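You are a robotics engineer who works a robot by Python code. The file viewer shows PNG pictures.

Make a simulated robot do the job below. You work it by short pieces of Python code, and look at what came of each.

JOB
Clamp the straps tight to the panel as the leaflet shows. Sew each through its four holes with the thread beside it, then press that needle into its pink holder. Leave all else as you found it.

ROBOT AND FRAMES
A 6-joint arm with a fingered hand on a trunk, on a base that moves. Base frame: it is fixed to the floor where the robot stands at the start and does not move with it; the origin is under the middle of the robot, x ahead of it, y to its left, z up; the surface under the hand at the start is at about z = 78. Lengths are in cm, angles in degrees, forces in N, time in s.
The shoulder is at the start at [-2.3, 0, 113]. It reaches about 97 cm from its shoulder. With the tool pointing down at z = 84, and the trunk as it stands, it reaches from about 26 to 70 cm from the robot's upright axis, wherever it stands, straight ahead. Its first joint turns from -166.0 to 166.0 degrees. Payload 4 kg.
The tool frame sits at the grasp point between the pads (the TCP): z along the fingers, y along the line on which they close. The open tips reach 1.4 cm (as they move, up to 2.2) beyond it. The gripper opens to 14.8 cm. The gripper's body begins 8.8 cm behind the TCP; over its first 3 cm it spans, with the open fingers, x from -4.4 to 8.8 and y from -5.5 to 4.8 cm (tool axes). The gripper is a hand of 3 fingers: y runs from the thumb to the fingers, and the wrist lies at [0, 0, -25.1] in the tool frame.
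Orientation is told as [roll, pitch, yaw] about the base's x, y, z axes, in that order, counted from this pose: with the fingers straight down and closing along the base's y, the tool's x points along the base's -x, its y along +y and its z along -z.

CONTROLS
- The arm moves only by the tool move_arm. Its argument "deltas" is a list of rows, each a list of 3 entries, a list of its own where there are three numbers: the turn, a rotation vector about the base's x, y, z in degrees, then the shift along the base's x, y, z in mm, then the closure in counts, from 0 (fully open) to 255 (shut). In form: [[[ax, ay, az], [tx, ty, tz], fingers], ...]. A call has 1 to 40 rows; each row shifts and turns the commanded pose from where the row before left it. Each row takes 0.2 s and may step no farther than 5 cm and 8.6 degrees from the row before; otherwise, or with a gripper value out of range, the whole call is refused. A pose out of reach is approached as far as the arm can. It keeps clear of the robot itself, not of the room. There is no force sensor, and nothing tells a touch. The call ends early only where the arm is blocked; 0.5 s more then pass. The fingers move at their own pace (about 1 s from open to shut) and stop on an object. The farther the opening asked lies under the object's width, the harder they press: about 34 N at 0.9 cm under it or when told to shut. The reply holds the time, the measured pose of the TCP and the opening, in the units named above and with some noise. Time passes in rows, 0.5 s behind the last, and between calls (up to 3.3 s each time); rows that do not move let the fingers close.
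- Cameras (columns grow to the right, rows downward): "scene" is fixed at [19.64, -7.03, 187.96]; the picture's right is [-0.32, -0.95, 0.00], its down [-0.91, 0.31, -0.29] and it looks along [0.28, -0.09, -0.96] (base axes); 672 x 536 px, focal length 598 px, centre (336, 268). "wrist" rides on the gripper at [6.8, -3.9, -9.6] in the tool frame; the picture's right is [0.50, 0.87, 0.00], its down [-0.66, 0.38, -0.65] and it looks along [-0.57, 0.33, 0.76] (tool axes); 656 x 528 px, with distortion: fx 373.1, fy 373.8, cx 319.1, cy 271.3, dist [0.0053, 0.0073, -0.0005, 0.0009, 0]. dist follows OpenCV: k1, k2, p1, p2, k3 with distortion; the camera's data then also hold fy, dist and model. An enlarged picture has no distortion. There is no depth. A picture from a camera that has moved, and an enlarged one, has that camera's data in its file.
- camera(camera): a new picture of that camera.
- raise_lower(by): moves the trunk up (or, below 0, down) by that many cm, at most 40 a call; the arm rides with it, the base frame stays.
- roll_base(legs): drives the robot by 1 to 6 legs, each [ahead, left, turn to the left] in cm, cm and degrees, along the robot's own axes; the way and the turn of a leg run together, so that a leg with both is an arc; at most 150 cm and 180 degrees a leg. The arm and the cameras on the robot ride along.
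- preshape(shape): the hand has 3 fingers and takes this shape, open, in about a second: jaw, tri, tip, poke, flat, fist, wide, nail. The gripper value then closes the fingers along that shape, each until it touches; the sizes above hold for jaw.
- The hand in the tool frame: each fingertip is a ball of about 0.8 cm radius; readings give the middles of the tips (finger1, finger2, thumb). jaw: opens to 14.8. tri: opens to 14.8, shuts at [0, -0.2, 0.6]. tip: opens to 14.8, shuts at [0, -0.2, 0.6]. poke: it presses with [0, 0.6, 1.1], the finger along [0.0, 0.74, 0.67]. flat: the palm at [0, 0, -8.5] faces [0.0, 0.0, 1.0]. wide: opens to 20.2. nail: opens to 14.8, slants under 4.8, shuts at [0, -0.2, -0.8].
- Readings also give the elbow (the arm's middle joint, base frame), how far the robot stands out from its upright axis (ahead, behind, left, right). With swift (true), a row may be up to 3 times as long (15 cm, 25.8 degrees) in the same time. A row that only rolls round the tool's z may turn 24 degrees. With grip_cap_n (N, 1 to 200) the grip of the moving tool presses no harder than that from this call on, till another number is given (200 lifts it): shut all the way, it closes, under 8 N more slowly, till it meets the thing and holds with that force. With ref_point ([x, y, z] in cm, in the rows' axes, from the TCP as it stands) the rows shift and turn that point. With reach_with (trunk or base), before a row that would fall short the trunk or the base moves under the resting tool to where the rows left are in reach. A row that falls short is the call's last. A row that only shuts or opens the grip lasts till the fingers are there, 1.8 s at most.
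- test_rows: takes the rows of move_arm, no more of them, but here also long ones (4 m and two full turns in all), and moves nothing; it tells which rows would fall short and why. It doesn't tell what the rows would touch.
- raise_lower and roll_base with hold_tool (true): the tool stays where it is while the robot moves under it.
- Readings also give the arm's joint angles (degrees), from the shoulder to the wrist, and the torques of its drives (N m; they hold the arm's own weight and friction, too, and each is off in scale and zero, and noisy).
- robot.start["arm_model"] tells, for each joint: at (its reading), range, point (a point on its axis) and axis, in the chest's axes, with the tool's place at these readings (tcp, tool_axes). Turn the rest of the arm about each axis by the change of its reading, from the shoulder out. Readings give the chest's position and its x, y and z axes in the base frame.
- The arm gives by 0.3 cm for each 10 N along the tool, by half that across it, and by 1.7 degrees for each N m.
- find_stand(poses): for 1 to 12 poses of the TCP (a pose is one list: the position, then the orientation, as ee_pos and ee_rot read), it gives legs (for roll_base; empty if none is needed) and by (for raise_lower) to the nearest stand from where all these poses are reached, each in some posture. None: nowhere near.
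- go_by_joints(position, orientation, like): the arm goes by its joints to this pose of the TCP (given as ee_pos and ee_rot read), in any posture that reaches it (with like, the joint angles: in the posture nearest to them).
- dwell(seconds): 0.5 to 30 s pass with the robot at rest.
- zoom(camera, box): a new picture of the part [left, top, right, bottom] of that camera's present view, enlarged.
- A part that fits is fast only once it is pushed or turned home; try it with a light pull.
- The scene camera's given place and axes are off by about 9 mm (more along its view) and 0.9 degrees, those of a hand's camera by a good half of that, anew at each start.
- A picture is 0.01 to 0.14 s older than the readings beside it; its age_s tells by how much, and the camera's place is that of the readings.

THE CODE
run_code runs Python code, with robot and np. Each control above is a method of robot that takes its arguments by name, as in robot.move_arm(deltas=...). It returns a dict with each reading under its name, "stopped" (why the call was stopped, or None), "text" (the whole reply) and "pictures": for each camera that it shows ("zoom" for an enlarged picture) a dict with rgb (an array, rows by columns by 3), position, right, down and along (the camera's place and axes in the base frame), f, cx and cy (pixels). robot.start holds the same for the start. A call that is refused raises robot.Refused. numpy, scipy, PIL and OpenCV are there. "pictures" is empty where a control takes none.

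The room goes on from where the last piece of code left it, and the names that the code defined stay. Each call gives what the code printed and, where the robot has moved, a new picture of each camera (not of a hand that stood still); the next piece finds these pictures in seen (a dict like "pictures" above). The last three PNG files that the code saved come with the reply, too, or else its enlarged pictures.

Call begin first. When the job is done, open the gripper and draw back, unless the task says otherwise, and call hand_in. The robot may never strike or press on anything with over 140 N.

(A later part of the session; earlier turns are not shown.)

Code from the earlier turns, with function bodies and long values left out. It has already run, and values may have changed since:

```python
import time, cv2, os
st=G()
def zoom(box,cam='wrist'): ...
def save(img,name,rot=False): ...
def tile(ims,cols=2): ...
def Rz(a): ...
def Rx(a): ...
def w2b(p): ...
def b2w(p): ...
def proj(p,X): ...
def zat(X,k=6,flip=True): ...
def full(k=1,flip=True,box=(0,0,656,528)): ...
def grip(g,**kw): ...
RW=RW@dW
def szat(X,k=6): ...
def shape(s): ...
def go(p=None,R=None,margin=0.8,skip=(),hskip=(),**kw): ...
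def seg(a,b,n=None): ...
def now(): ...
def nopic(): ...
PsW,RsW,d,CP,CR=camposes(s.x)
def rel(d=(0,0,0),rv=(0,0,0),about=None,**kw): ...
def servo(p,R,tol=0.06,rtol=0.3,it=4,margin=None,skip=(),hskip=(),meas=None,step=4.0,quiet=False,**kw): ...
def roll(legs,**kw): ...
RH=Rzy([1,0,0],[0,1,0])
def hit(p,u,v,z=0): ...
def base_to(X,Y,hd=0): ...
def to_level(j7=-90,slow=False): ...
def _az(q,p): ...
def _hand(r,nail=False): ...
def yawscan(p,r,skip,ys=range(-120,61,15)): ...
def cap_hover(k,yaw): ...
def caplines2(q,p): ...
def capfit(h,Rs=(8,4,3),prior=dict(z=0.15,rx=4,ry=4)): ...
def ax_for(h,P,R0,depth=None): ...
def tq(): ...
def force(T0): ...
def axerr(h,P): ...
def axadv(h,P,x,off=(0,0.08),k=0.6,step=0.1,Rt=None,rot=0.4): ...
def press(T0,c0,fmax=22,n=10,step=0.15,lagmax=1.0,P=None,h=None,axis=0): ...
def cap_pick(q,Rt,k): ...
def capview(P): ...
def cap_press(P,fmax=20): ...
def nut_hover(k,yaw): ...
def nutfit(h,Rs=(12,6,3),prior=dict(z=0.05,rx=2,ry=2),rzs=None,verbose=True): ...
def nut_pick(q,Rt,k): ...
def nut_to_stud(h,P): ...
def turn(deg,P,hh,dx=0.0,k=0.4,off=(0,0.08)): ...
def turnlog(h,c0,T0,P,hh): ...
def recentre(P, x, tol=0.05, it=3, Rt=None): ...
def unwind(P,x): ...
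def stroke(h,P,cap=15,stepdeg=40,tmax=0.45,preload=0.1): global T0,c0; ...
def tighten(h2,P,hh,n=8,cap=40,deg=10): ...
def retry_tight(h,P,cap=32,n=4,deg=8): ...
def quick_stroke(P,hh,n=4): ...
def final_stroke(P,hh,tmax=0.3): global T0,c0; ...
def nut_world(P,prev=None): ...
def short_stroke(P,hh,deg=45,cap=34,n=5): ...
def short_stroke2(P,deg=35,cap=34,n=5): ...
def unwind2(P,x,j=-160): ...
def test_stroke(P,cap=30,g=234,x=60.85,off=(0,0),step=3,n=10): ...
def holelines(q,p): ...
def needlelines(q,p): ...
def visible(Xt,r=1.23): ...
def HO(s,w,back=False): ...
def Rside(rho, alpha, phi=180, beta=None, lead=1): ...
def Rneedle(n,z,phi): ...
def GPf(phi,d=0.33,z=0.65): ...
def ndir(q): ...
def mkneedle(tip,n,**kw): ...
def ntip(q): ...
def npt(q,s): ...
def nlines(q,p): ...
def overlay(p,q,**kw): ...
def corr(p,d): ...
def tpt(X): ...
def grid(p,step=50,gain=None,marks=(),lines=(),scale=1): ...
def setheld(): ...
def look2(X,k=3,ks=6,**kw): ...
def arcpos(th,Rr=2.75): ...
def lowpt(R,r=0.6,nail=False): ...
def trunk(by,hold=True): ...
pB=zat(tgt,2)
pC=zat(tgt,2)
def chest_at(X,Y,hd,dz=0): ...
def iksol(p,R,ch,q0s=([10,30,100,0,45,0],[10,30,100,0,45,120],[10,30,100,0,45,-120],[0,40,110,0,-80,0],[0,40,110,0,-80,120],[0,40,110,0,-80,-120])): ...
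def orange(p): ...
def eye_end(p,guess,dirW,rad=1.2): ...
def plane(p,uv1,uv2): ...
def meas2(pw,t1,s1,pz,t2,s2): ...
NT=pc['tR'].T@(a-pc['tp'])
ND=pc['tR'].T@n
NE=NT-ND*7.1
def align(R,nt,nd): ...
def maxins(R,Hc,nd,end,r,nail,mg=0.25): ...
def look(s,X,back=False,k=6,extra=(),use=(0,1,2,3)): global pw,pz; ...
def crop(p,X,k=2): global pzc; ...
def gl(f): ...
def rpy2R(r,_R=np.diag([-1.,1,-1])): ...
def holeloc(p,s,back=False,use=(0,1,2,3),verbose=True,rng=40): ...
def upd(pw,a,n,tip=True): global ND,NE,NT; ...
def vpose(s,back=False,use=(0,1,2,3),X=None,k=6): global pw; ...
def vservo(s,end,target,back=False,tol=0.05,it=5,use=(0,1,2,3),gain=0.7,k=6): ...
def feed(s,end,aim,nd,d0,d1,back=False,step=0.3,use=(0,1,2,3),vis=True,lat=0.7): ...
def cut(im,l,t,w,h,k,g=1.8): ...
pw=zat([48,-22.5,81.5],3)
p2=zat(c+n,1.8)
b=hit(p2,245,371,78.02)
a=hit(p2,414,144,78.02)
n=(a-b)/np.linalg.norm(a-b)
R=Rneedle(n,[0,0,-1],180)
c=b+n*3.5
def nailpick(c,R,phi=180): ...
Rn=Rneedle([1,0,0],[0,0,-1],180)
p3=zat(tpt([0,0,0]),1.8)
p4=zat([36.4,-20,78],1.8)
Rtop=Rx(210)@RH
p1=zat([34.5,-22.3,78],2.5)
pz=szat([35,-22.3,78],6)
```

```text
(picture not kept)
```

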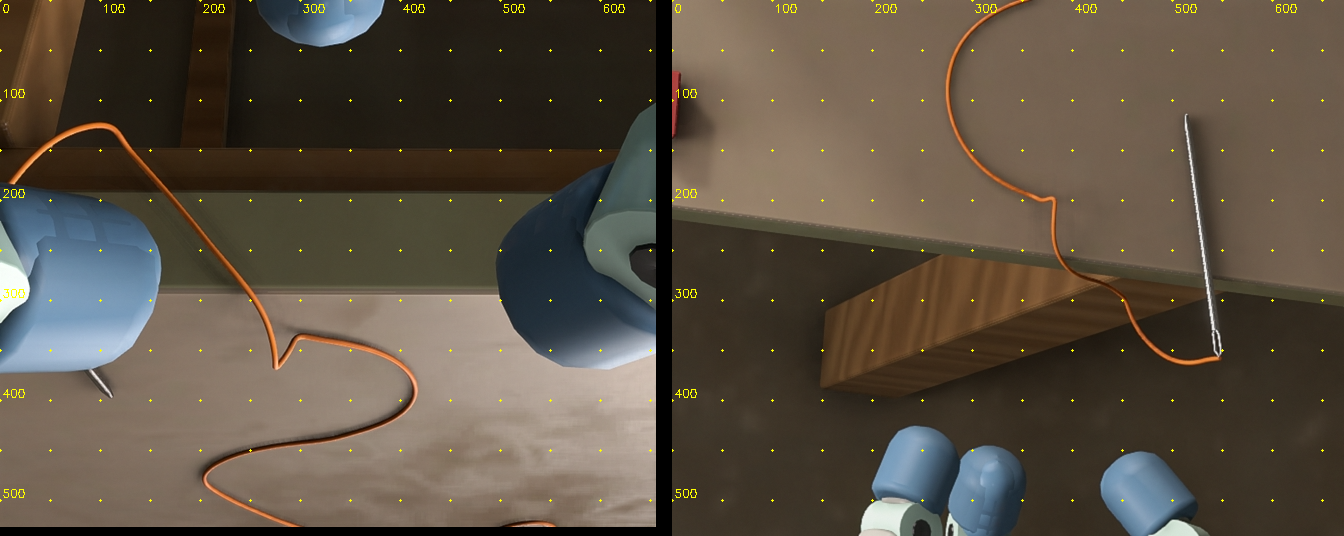

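```python
a=hit(pz,515,115,78.02); b=hit(pz,547,357,78.02); n=(a-b)/np.linalg.norm(a-b); print(a.round(2),b.round(2),n.round(2))
R=align(Rtop,np.array([0,0,1.]),n); grip(196)
servo(b-n*2.8,R,tol=0.15,it=1,margin=0.5); print(st.last['joint angles'])
p1=zat(b+n*2,2.5); pz=szat(b+n*2,6); robot.dwell(seconds=2); pz2=szat(b+n*2,6)
nopic(); save(tile([grid(p1,marks=[a,b]),grid(pz,marks=[a,b]),grid(pz2,marks=[a,b])],2),'a.png')
```

```text
[ 40.26 -27.37  78.02] [ 33.21 -28.67  78.02] [0.98 0.18 0.  ]
servo 1 at [ 30.5  -28.88  78.12] err [-0.05 -0.3  -0.1 ] [ 0.14 -0.21  0.06] w 3.55
[20.7, 35.1, 0.0, 131.3, -28.3, -91.2, 124.5]
at 4263 s; pictures: scene, wrist, z.png, a.png
```

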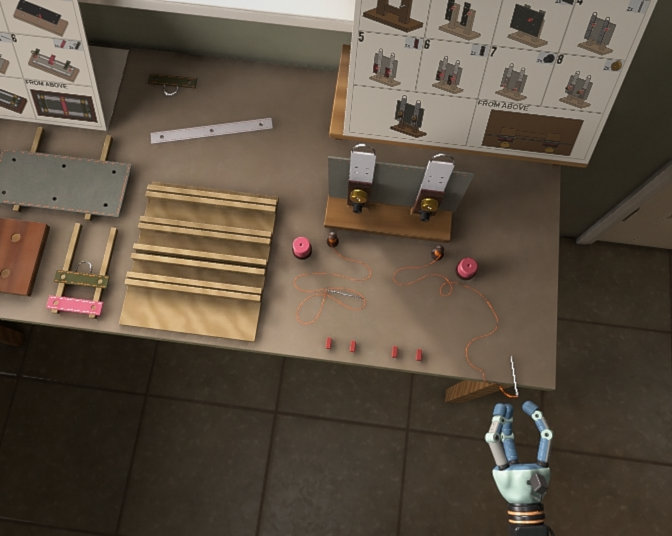

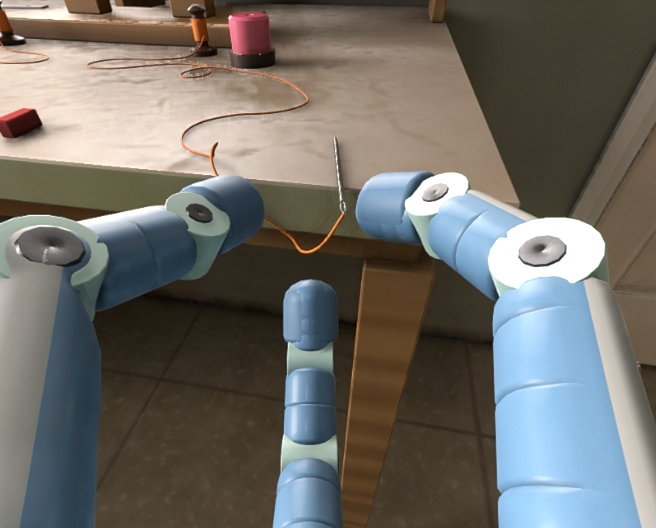

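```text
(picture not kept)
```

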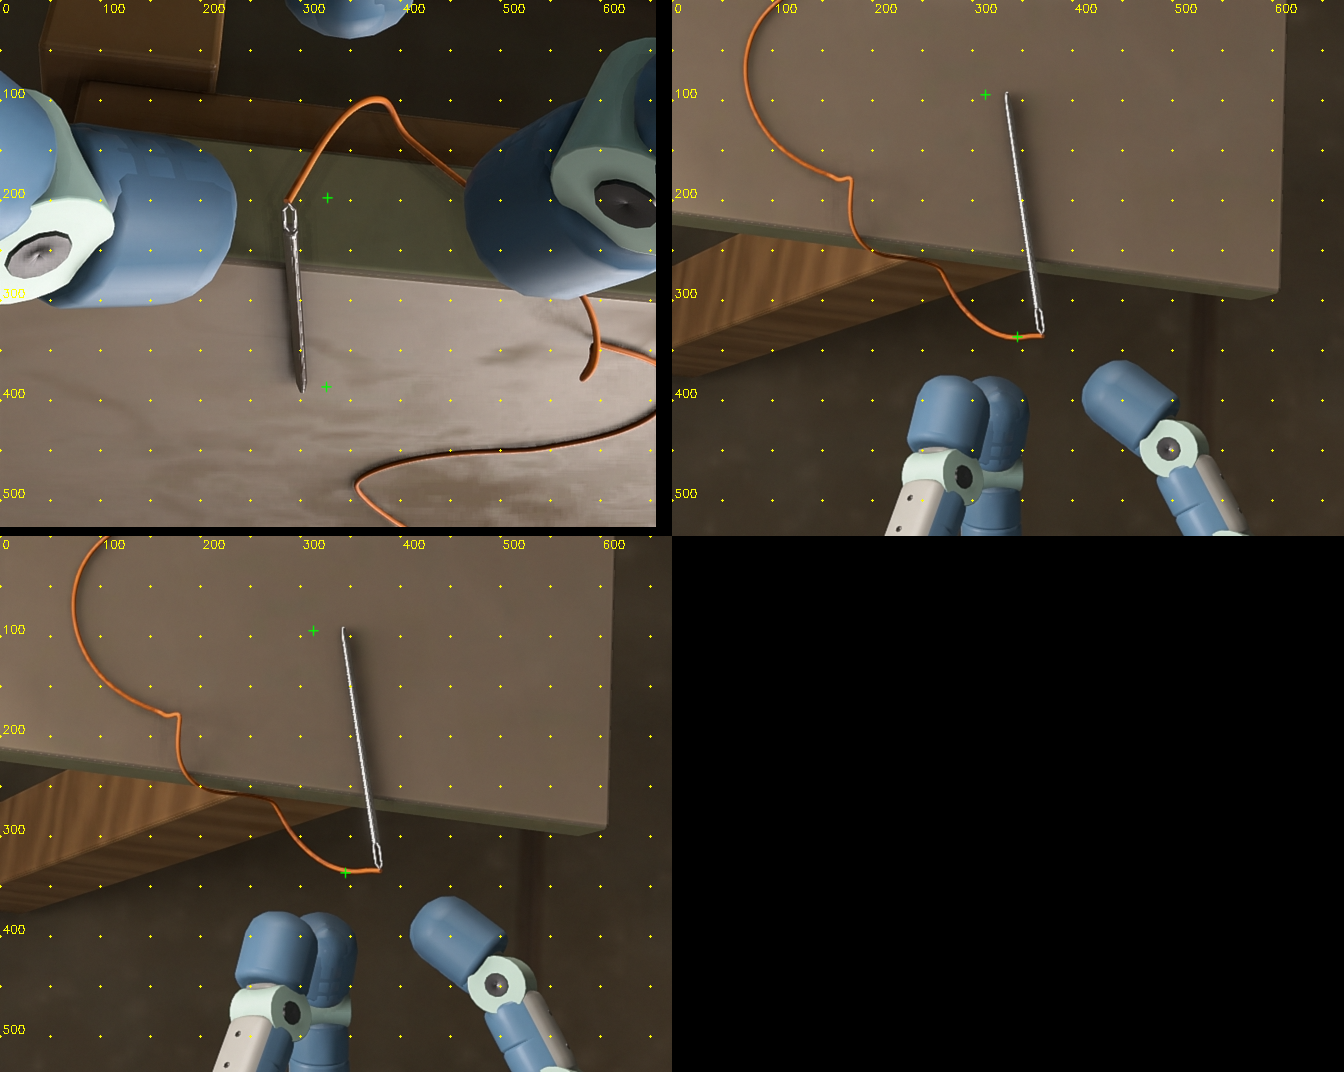

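```python
def eye_scene(g,td):
    p=szat(g,6); uv=eye_end(p,g,td,rad=1.6); return hit(p,*uv,78.02)
n=np.array([0.985,0.17,0]); g_=hit(pz2,380,334,78.02)+[0,-0.5,0]; td=np.array([0,-1.,0])
b=eye_scene(g_,td); print(b.round(2))
Rg=Rz(3)@Rtop
grip(208,grip_cap_n=8); go([31.3,b[1]-0.5,78.02],Rg,quiet=True); now(); b=eye_scene(b+[0,-0.4,0],td); print(b.round(2),st.tp.round(2))
rel(np.array([33.4,b[1]+0.18-0.4,78.05])-st.tp,step=0.6); now(); print(st.tp.round(2)); pA=zat(tpt([0,0,1]),3)
rel(np.array([33.75-st.tp[0],0,(78.03-st.tp[2])*0.7]),step=0.4); grip(255,grip_cap_n=8); robot.dwell(seconds=0.6); now(); print(st.tp.round(2),st.tips.tolist())
p1=zat(tpt([0,0,1.5]),2.5); pz=szat(tpt([0,0,2]),6)
nopic(); save(tile([grid(pA),grid(p1),grid(pz)],2),'a.png')
```

```text
[ 33.54 -30.09  78.02]
[ 33.69 -30.5   78.02] [ 31.44 -30.58  78.  ]
[ 33.4  -30.66  77.88]
[ 33.7  -30.76  78.09] [[0.49, 0.27, 0.53], [-0.67, 0.38, 0.64], [0.04, -0.73, 0.63]]
at 4275 s; pictures: scene, wrist, z.png, a.png
```

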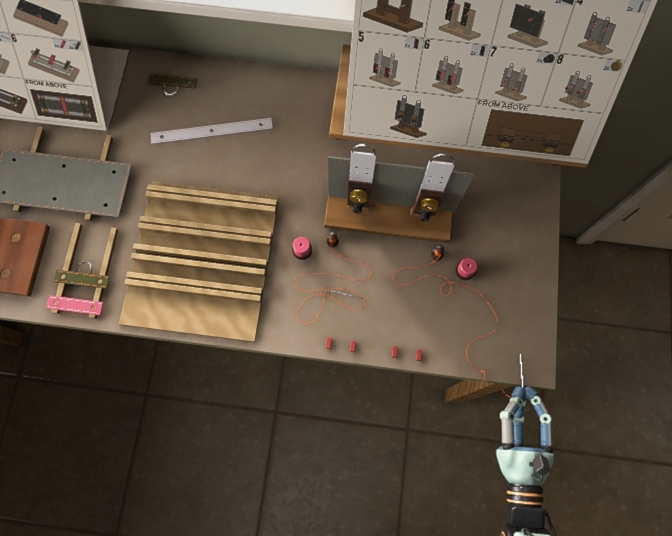

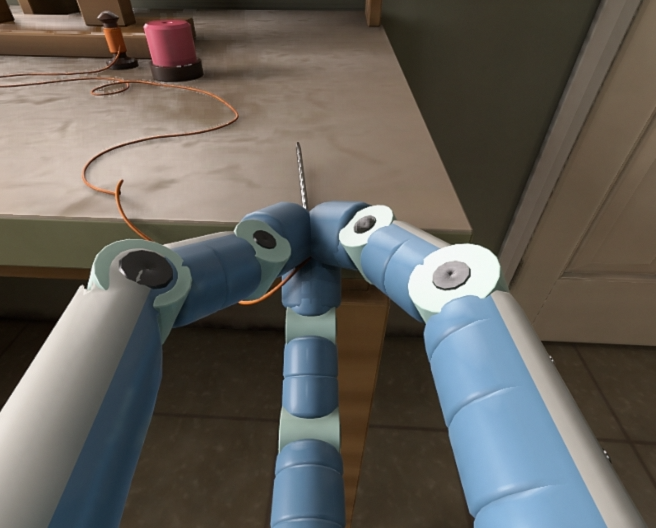

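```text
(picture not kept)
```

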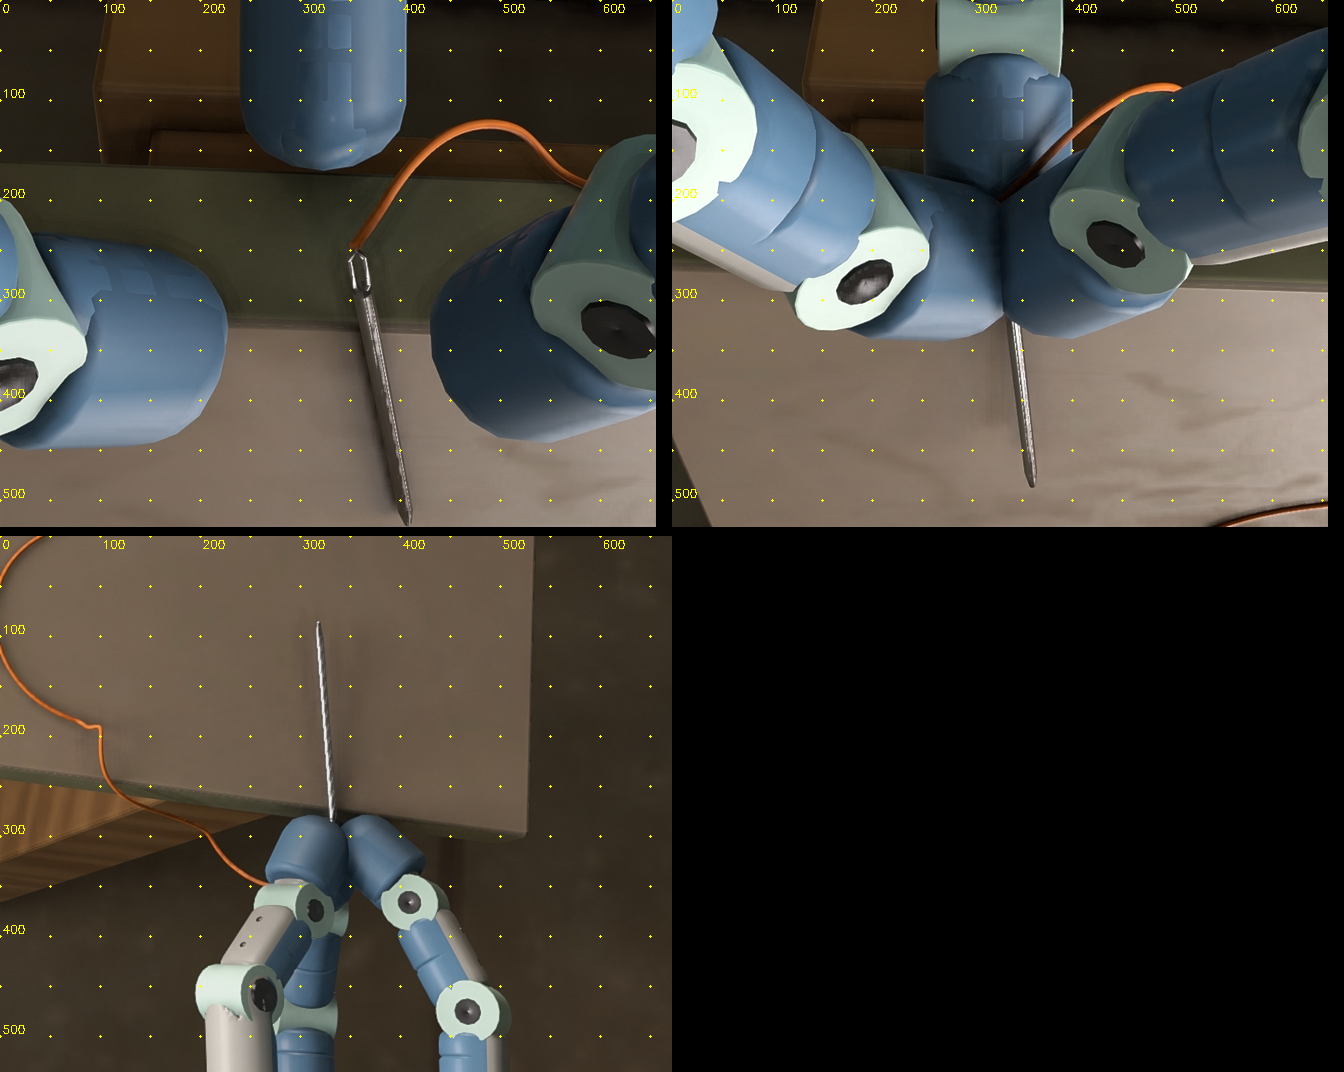

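```python
a,n=meas2(p1,(361,486),(342,325),pz,(318,86),(332,283)); upd(p1,a,n); print(NT,NE); st.held=None
rel([-0.3,0,0.6],step=0.2); rel([0,6,0],step=0.5); now(); p1=zat(tpt([0,0,3]),2.5)
nopic(); save(grid(p1,marks=[tpt(NT),tpt(NE)]),'a.png'); print(st.tips.tolist())
```

```text
end [ 40.912 -29.647  78.935] [0.003, 0.003] dir [0.977 0.158 0.146] | tool [ 0.36 -1.05  7.26] [ 0.073 -0.163  0.984]
[ 0.361 -1.047  7.265] [-0.158  0.113  0.279]
[[0.37, 0.18, 0.63], [-0.72, 0.4, 0.58], [0.01, -0.64, 0.6]]
at 4283 s; pictures: scene, wrist, z.png, a.png
```

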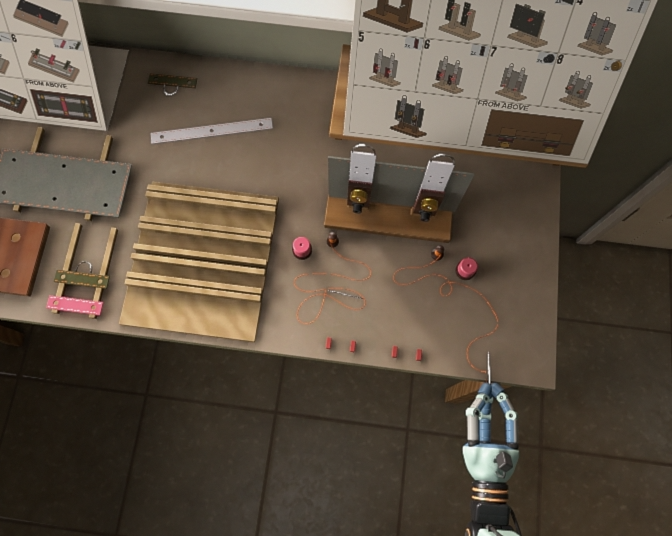

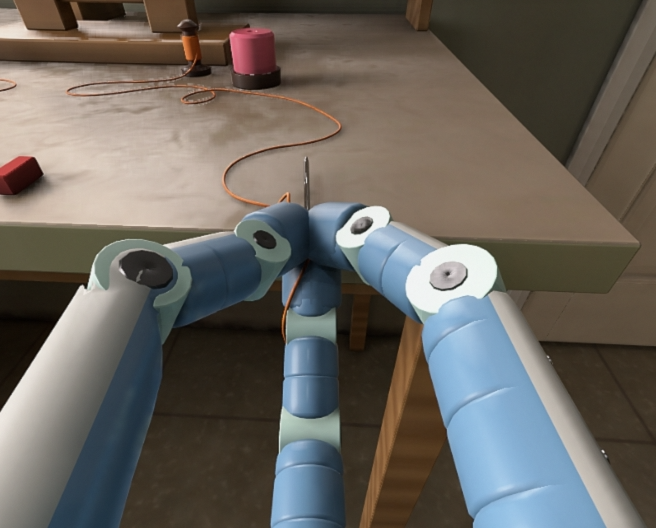

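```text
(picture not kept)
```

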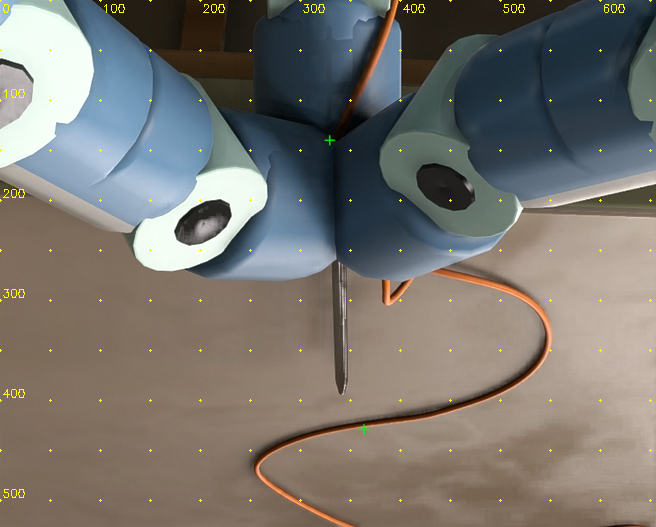

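```python
y0=st.tp[1]; servo([32.45,y0,78.06],Rg,tol=0.07,it=3,step=0.25); pA=zat(tpt([0,0,3]),2.5)
grip(222,grip_cap_n=8); robot.dwell(seconds=0.3); now(); print(st.tips.tolist()); pB=zat(tpt([0,0,1.5]),3)
rel([1.25,0,78.03-st.tp[2]],step=0.4); now(); print(st.tp.round(2)); pC=zat(tpt([0,0,1.5]),3)
grip(255,grip_cap_n=8); robot.dwell(seconds=0.6); now(); print(st.tp.round(2),st.tips.tolist())
p1=zat(tpt([0,0,1.5]),2.5); pz=szat(tpt([0,0,2]),6)
nopic(); save(tile([grid(pB),grid(pC),grid(p1),grid(pz)],2),'a.png')
```

```text
servo 3 at [ 32.51 -24.69  78.15] err [-0.06  0.05 -0.09] [ 0.05  0.08 -0.05] w 0.0
Traceback (most recent call last):
  File "code306", line 2, in <module>
    grip(222,grip_cap_n=8); robot.dwell(seconds=0.3); now(); print(st.tips.tolist()); pB=zat(tpt([0,0,1.5]),3)
                            ~~~~~~~~~~~^^^^^^^^^^^^^
Refused: 0.3 is not a number from 0.5 to 30
at 4293 s; pictures: scene, wrist, 6237_zoom.png
```

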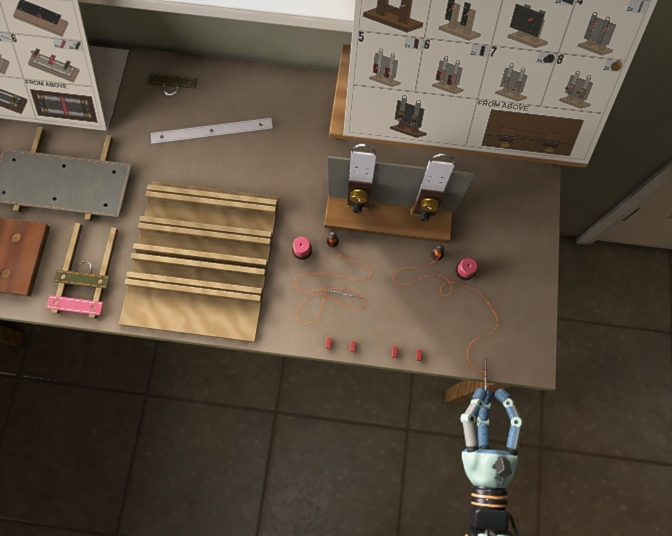

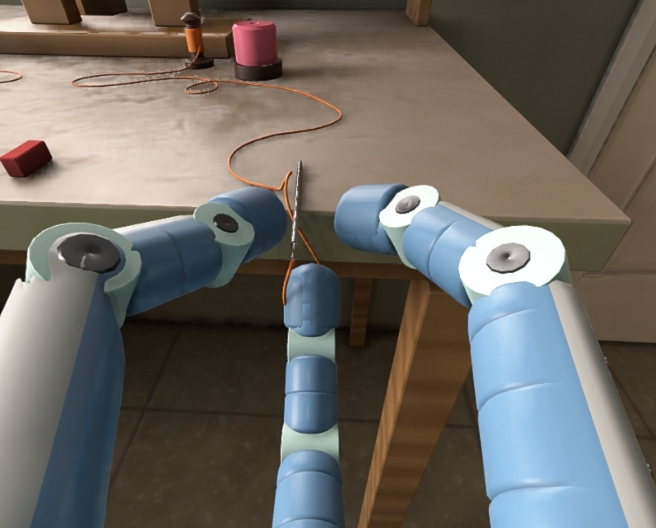

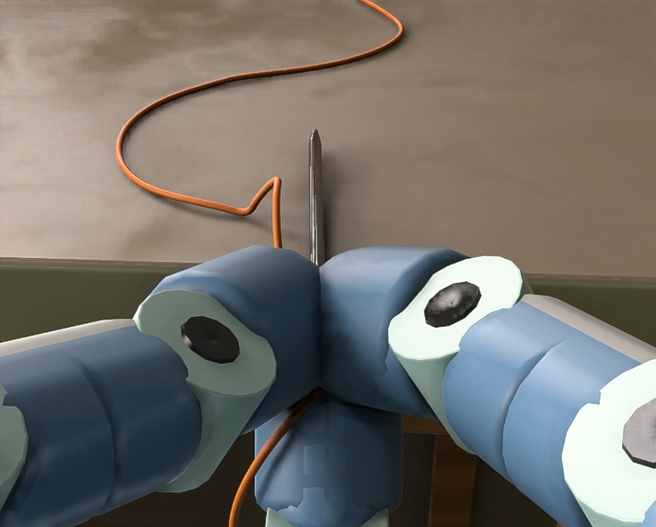

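```python
now(); pB=zat(tpt([0,0,1.5]),3)
rel([33.7-st.tp[0],0.35,78.03-st.tp[2]],step=0.4); now(); print(st.tp.round(2)); pC=zat(tpt([0,0,1.5]),3)
grip(255,grip_cap_n=8); robot.dwell(seconds=0.6); now(); print(st.tp.round(2),st.tips.tolist())
p1=zat(tpt([0,0,1.5]),2.5); pz=szat(tpt([0,0,2]),6)
nopic(); save(tile([grid(pB),grid(pC),grid(p1),grid(pz)],2),'a.png')
```

```text
[ 33.54 -24.22  77.96]
[ 33.54 -24.22  77.96] [[0.51, 0.28, 0.52], [-0.52, 0.36, 0.57], [0.0, -0.82, 0.47]]
at 4302 s; pictures: scene, wrist, z.png, a.png
```

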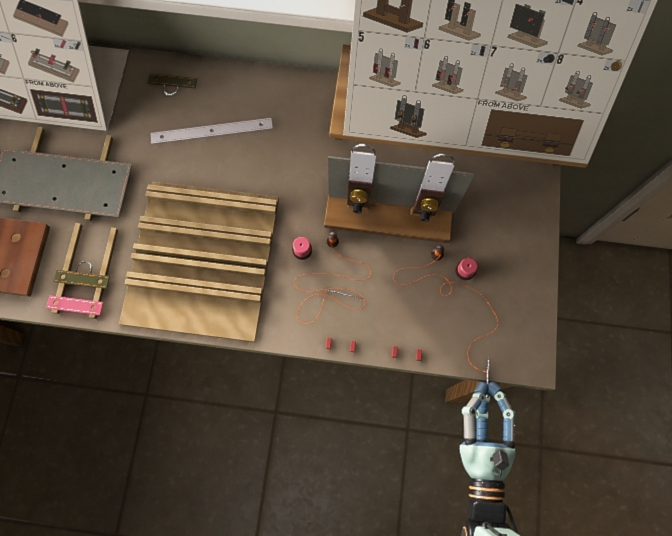

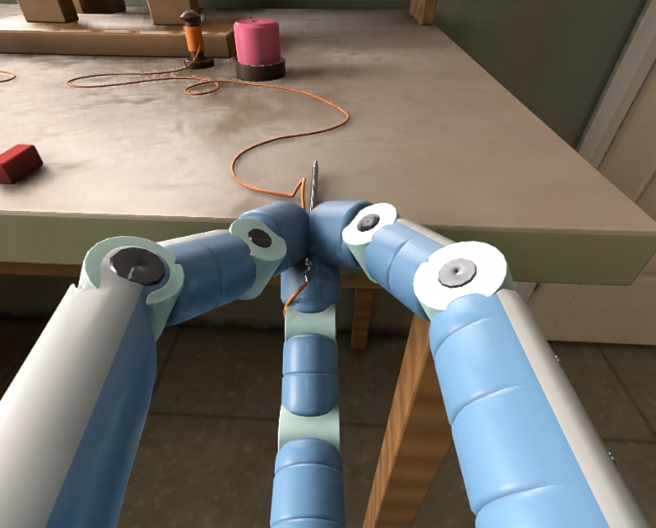

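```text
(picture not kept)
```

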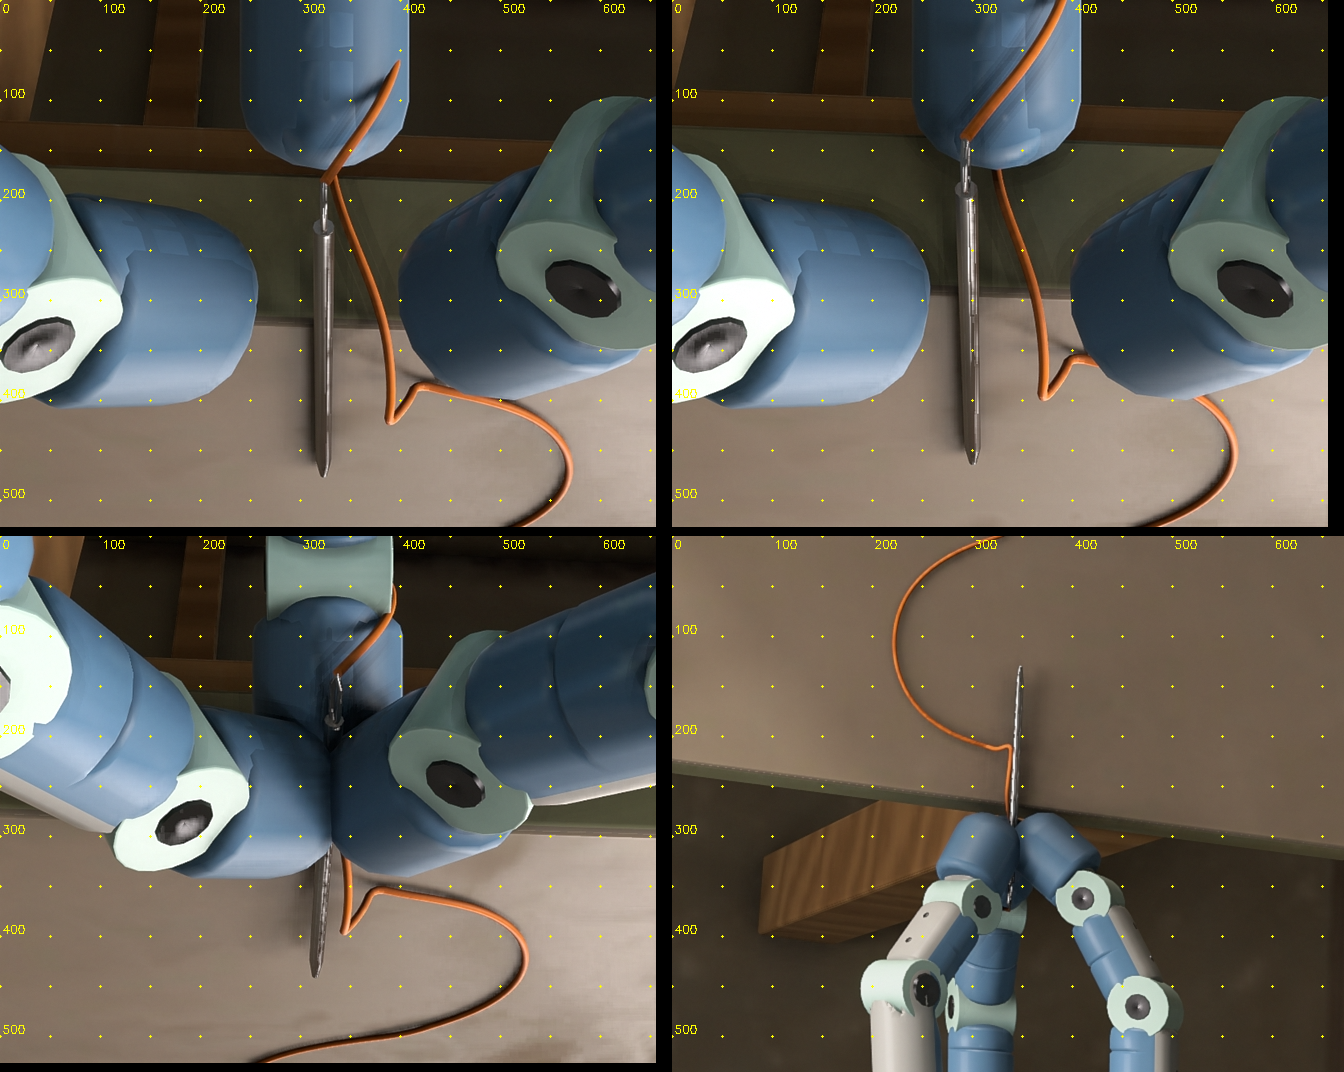

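```python
a,n=meas2(p1,(316,439),(327,310),pz,(348,131),(342,285)); upd(p1,a,n); print(NT,NE)
rel([0,0,3],step=0.3); now(); pA=zat(tpt([0,0,1.5]),2.5); print(st.tips.tolist())
rel([0,3,8],step=0.8); now(); pB=zat(tpt([0,0,1.5]),2.5); print(st.tips.tolist())
nopic(); save(tile([grid(p,marks=[p['tp']+p['tR']@NT,p['tp']+p['tR']@NE]) for p in(pA,pB)],2),'a.png')
```

```text
end [ 39.564 -24.049  78.509] [0.06, 0.06] dir [0.999 0.027 0.033] | tool [ 0.54 -0.13  6.02] [0.04  0.008 0.999]
[ 0.54  -0.132  6.022] [ 0.254 -0.191 -1.072]
[[0.51, 0.28, 0.52], [-0.51, 0.15, 0.5], [-0.09, -0.79, 0.56]]
[[0.51, 0.28, 0.52], [-0.51, 0.15, 0.5], [-0.09, -0.79, 0.56]]
at 4313 s; pictures: scene, wrist, z.png, a.png
```

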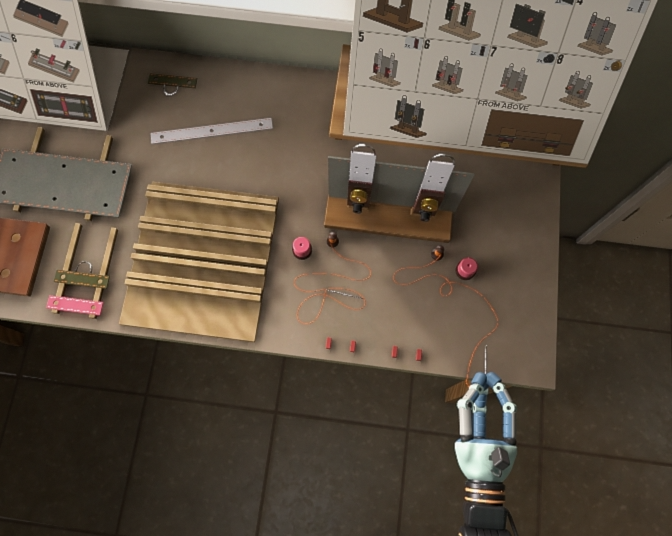

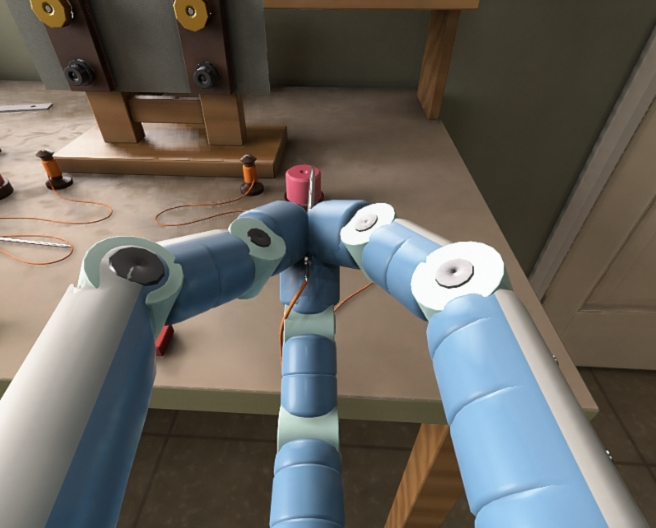

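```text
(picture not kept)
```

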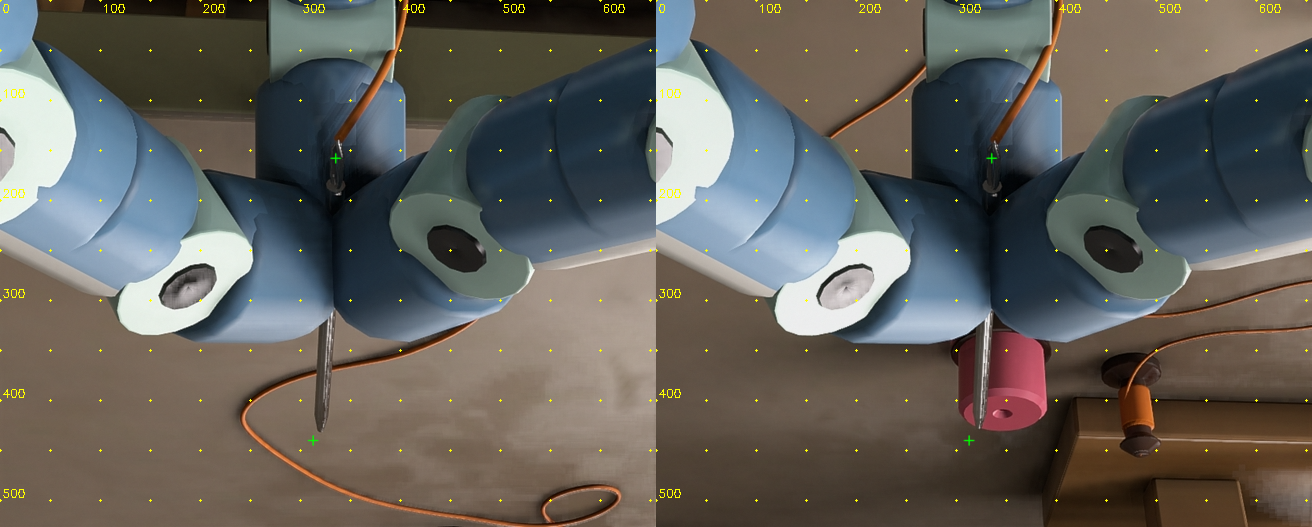

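```python
setheld(); go([33,-16,92],Rx(165)@RH,quiet=True,step=1,astep=4)
r=robot.raise_lower(by=8); st.last=r; now(); st.p=w2b(st.tp); st.R=RW@st.tR; trunk(12); print(st.tp.round(1))
b_=b2w(st.last['robot x, y, heading'][:2]+[0]); a_=st.last['robot x, y, heading'][2]+25.88
roll([[10,5,0]]); print(st.tp.round(1)); 
b_=b2w(st.last['robot x, y, heading'][:2]+[0]); a_=st.last['robot x, y, heading'][2]+25.88; d=Rz(-a_)@(np.array([-4,-12,0])-b_)
go([46,-13,99],Rx(120)@RH,quiet=True,step=1,astep=4); print(st.last['joint angles'])
nopic(); now(); save(grid(full(),marks=[tpt(NT),tpt(NE)]),'a.png'); print(d)
```

```text
trunk None [-25.7, 6.0] [ 33.14 -16.05  99.81] [-6.8, 37.1, 0.0, 130.0, 8.8, -85.8, 72.9]
[ 33.1 -16.1  99.8]
base [-14.57 -16.11   0.  ] 2.0799999999999983 None
[ 43.  -10.5  99.9]
[-2.5, 39.3, 0.0, 124.8, 4.6, -82.7, 29.3]
[10.677  3.703  0.   ]
at 4332 s; pictures: scene, wrist, z.png, a.png
```

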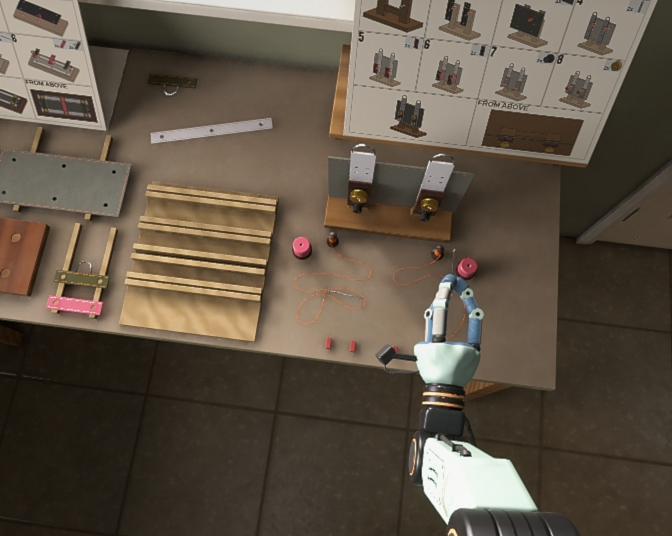

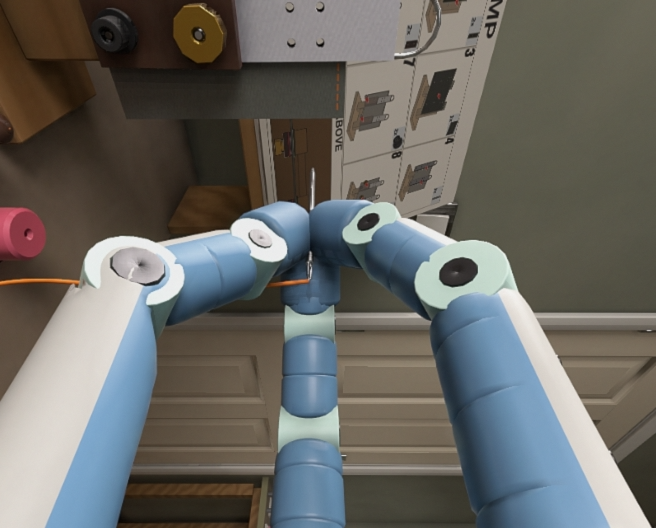

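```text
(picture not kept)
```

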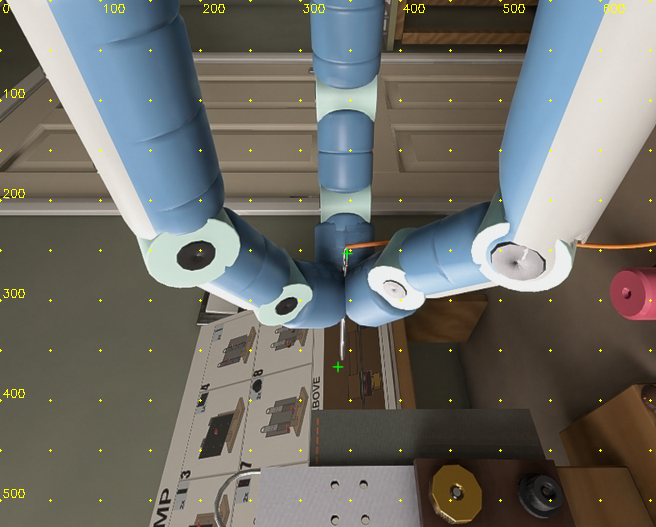

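```python
roll([[8,3,0]]); Hc=HO('R','LO'); nd=np.array([1.,0,0]); Ri=align(Rx(110)@RH,ND,nd)
servo(Hc-nd*1.5-Ri@NT,Ri,tol=0.1,it=2,step=0.6,astep=3,margin=0.5); print(st.last['joint angles'])
def look(s,X,back=False,k=5,extra=(),use=(0,1,2,3),name='a.png'):
    global pw,pz
    pw=holeloc(zat(X,k),s,back,use=use); pz=szat(X,6); T=lambda v:pw['tp']+pw['tR']@v
    mk=[T(NT),T(NE)]+list(extra); im=tile([grid(pw,marks=mk),grid(crop(pz,X),marks=mk)],2); nopic(); save(im,name); return im
look('R',Hc+[-1.2,0.6,0.6],extra=[Hc],k=4); pe=zat(tpt(NE),6); save(grid(pe,marks=[tpt(NE)]),'b.png')
```

```text
base [ -6.66 -13.07   0.  ] 2.1799999999999997 None
servo 2 at [ 56.06 -10.5   97.65] err [ 0.03 -0.02 -0.05] [0.21 0.25 0.21] w 0.0
[-2.6, 41.9, 0.0, 119.8, 6.9, -79.4, 18.3]
holeloc [-0.05  -0.092 -0.035] score 0.100 (-6, 11)
at 4343 s; pictures: scene, wrist, z.png, a.png, b.png
```

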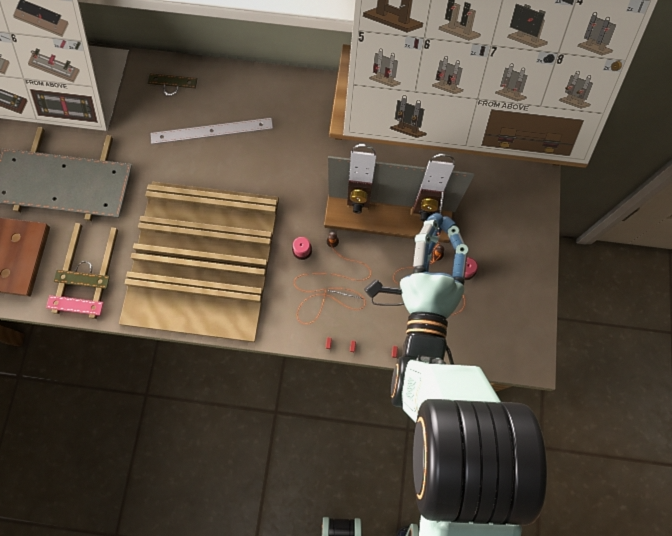

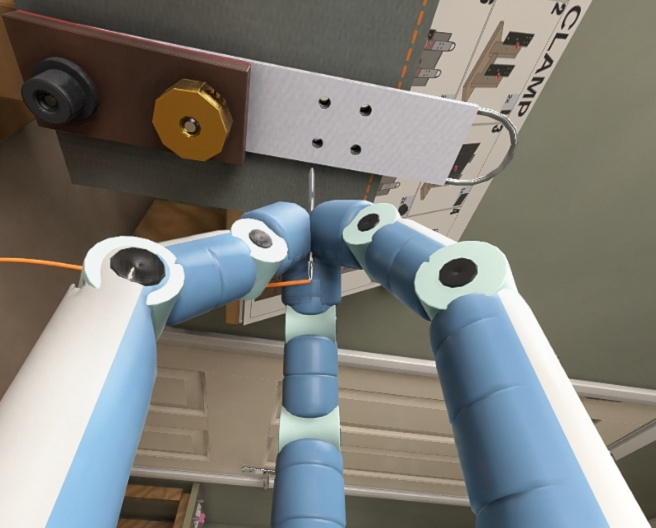

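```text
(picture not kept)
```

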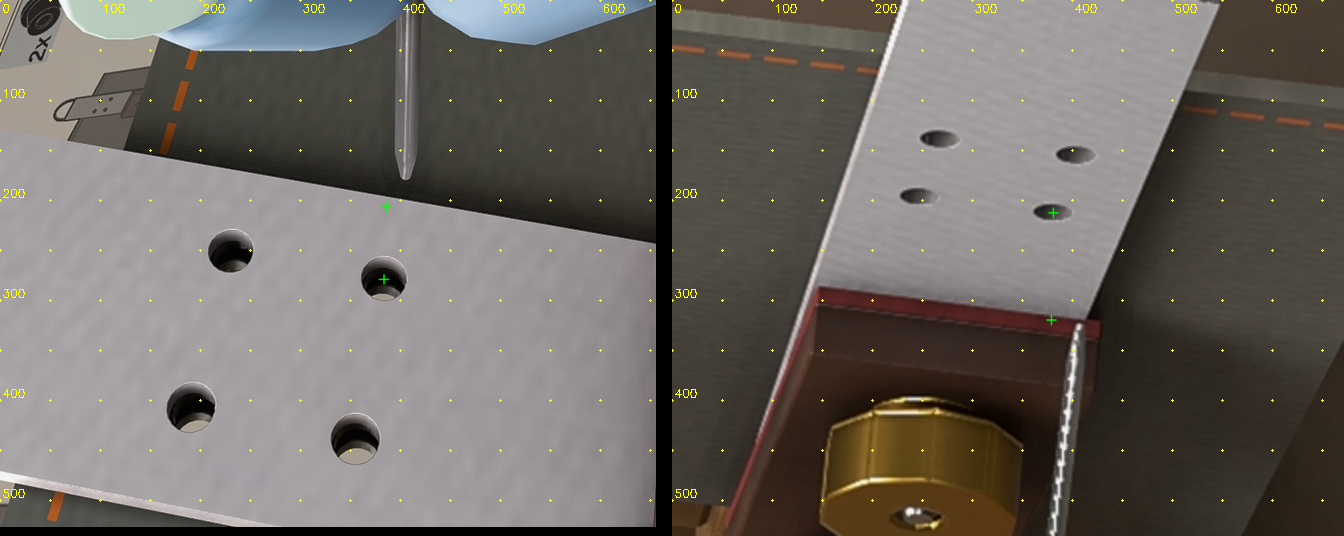

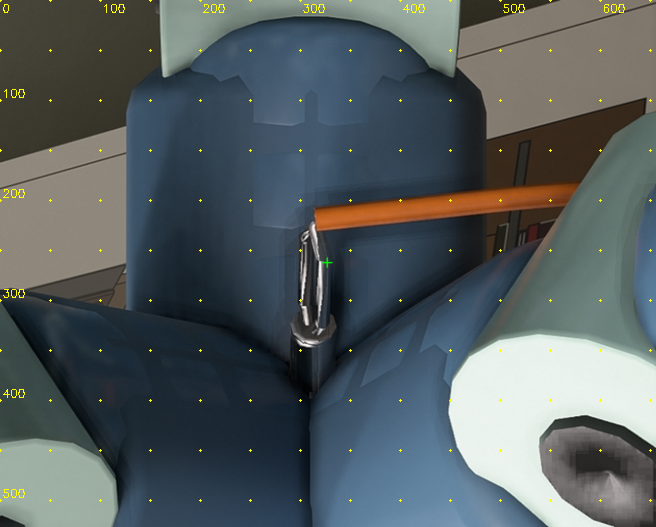

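```python
a,n=meas2(pw,(406,176),(407,50),pzc,(407,324),(381,530)); upd(pw,a,n); print(NT,NE,proj(pe,pe['tp']+pe['tR']@NE))
Ri=align(st.tR,ND,nd); aim=Hc+[0,0.02,0.0]
servo(aim-nd*0.9-Ri@NT,Ri,tol=0.15,it=2,step=0.3,astep=2)
vservo('R',NT,aim-nd*0.3,k=5)
look('R',Hc+[-0.3,0.6,0.6],extra=[Hc],k=5); print(st.tips.tolist())
```

```text
end [ 62.1   -10.679  97.417] [0.01, 0.01] dir [ 0.999 -0.04  -0.033] | tool [ 0.11 -0.14  6.09] [-0.007 -0.015  1.   ]
[ 0.108 -0.136  6.09 ] [ 0.157 -0.032 -1.009] [307.394 245.488]
servo 2 at [ 56.58 -10.26  97.53] err [ 0.06 -0.06 -0.01] [-0.22 -0.16 -0.21] w 0.0
vservo 5 left [-0.081  0.059  0.051] corr [-0.04 -0.01 -0.01]
holeloc [-0.045 -0.01  -0.013] score 0.098 (-4, 5)
[[0.59, 0.35, 0.67], [-0.49, 0.34, 0.51], [0.0, -0.68, 0.44]]
at 4360 s; pictures: scene, wrist, z.png, a.png
```

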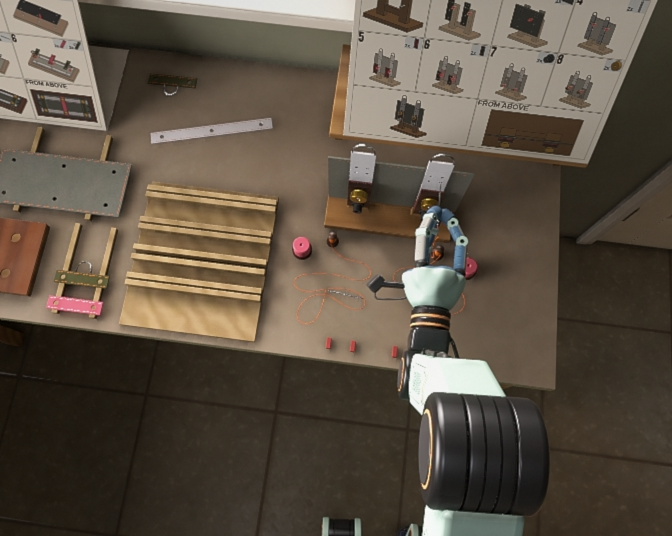

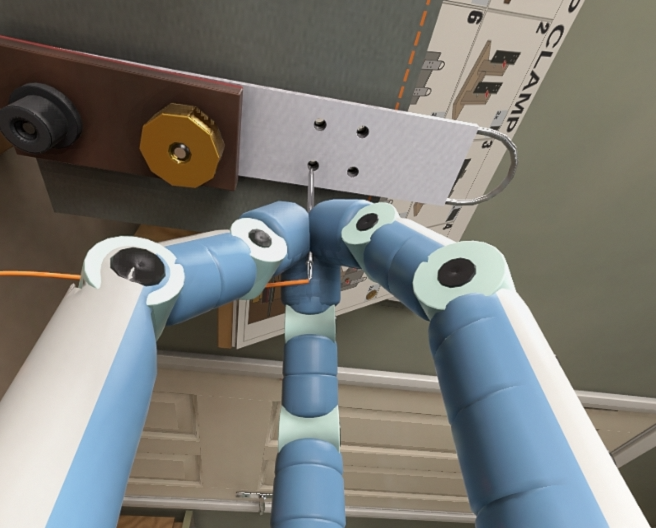

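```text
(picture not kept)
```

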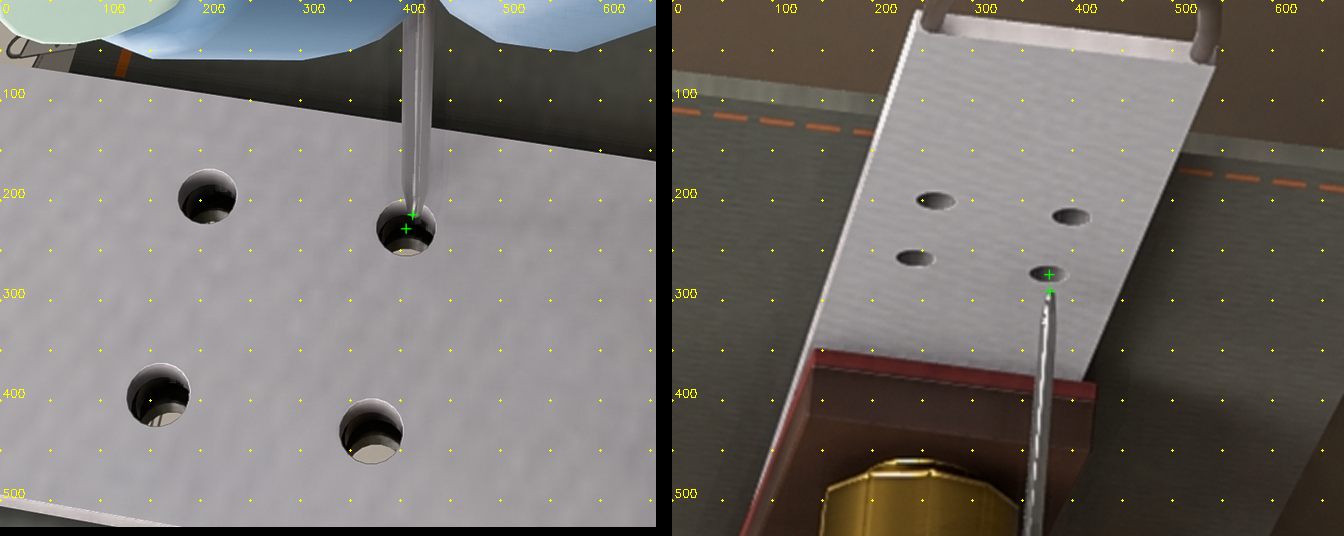

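```python
def eyepic():
    u,v=(lambda c:c[:2]/c[2]*373.4+np.array([319.1,271.3]))(CR.T@(eyepic.X-CP)); w,h=656/6,528/6
    return zoom([u-w/2,v-h/2,u+w/2,v+h/2])['rgb'][::-1,::-1].copy()
def slip_init(X):
    eyepic.X=np.array(X); im=eyepic(); slip_init.T=im[264-50:264+50,328-22:328+22].copy(); return im
def slip():
    im=eyepic(); m=cv2.matchTemplate(im,slip_init.T,cv2.TM_CCOEFF_NORMED); _,sc,_,loc=cv2.minMaxLoc(m); slip.im=im; return loc[0]-(328-22),loc[1]-(264-50),round(sc,2)
def feed(s,end,aim,nd,d0,d1,back=False,step=0.25,use=(0,1,2,3),vis=True,lat=0.7,k=5,chk=True,maxslip=25):
    for d in np.linspace(d0,d1,int(np.ceil(abs(d1-d0)/step-1e-6))+1)[1:]:
        tp,tR=(pw['tp'],pw['tR']) if vis else (st.tp+feed.off,st.tR); e=aim+nd*d-(tp+tR@end); ax=nd*(e@nd)
        rel(ax+(e-ax)*lat,step=0.12)
        if vis: tp,tR=vpose(s,back,use,k=k); feed.off=tp-st.tp
        else: now(); tp,tR=st.tp+feed.off,st.tR
        sl=slip() if chk else (0,0,1)
        print('d %.2f'%d,(tp+tR@end-aim).round(2),feed.off.round(2),sl,st.tips[:,:2].ravel().tolist())
        if np.hypot(sl[0],sl[1])>maxslip: print('slip'); break
im0=slip_init(NE+ND*0.45)
feed('R',NT,aim,nd,-0.25,1.5); i1=look('R',Hc+[-0.3,0.6,0.6],extra=[Hc],k=5); save(tile([im0,slip.im],2),'b.png')
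```

```text
d 0.00 [ 0.04 -0.02  0.01] [0.03 0.03 0.05] (-4, 1, 0.97) [0.61, 0.32, -0.49, 0.34, 0.0, -0.68]
d 0.25 [ 0.2  -0.01  0.01] [ 0.   -0.   -0.03] (-4, 1, 0.96) [0.61, 0.32, -0.49, 0.34, 0.0, -0.68]
d 0.50 [0.6  0.02 0.04] [-0.03  0.06 -0.06] (-4, 1, 0.95) [0.61, 0.32, -0.49, 0.34, 0.0, -0.68]
d 0.75 [0.69 0.04 0.04] [ 0.01  0.01 -0.04] (-3, 14, 0.96) [0.61, 0.32, -0.43, 0.33, 0.03, -0.78]
d 1.00 [ 0.94 -0.02 -0.03] [ 0.01 -0.05  0.01] (-5, 11, 0.91) [0.61, 0.32, -0.55, 0.19, -0.05, -0.67]
d 1.25 [ 1.18  0.01 -0.02] [ 0.04 -0.05  0.08] (-14, 14, 0.89) [0.65, 0.34, -0.49, 0.35, -0.05, -0.67]
d 1.50 [1.65 0.02 0.02] [ 0.03  0.02 -0.01] (-5, 16, 0.92) [0.62, 0.37, -0.48, 0.3, -0.04, -0.79]
holeloc [ 0.031  0.019 -0.008] score 0.097 (-2, -1)
at 4378 s; pictures: scene, wrist, z.png, a.png, b.png
```

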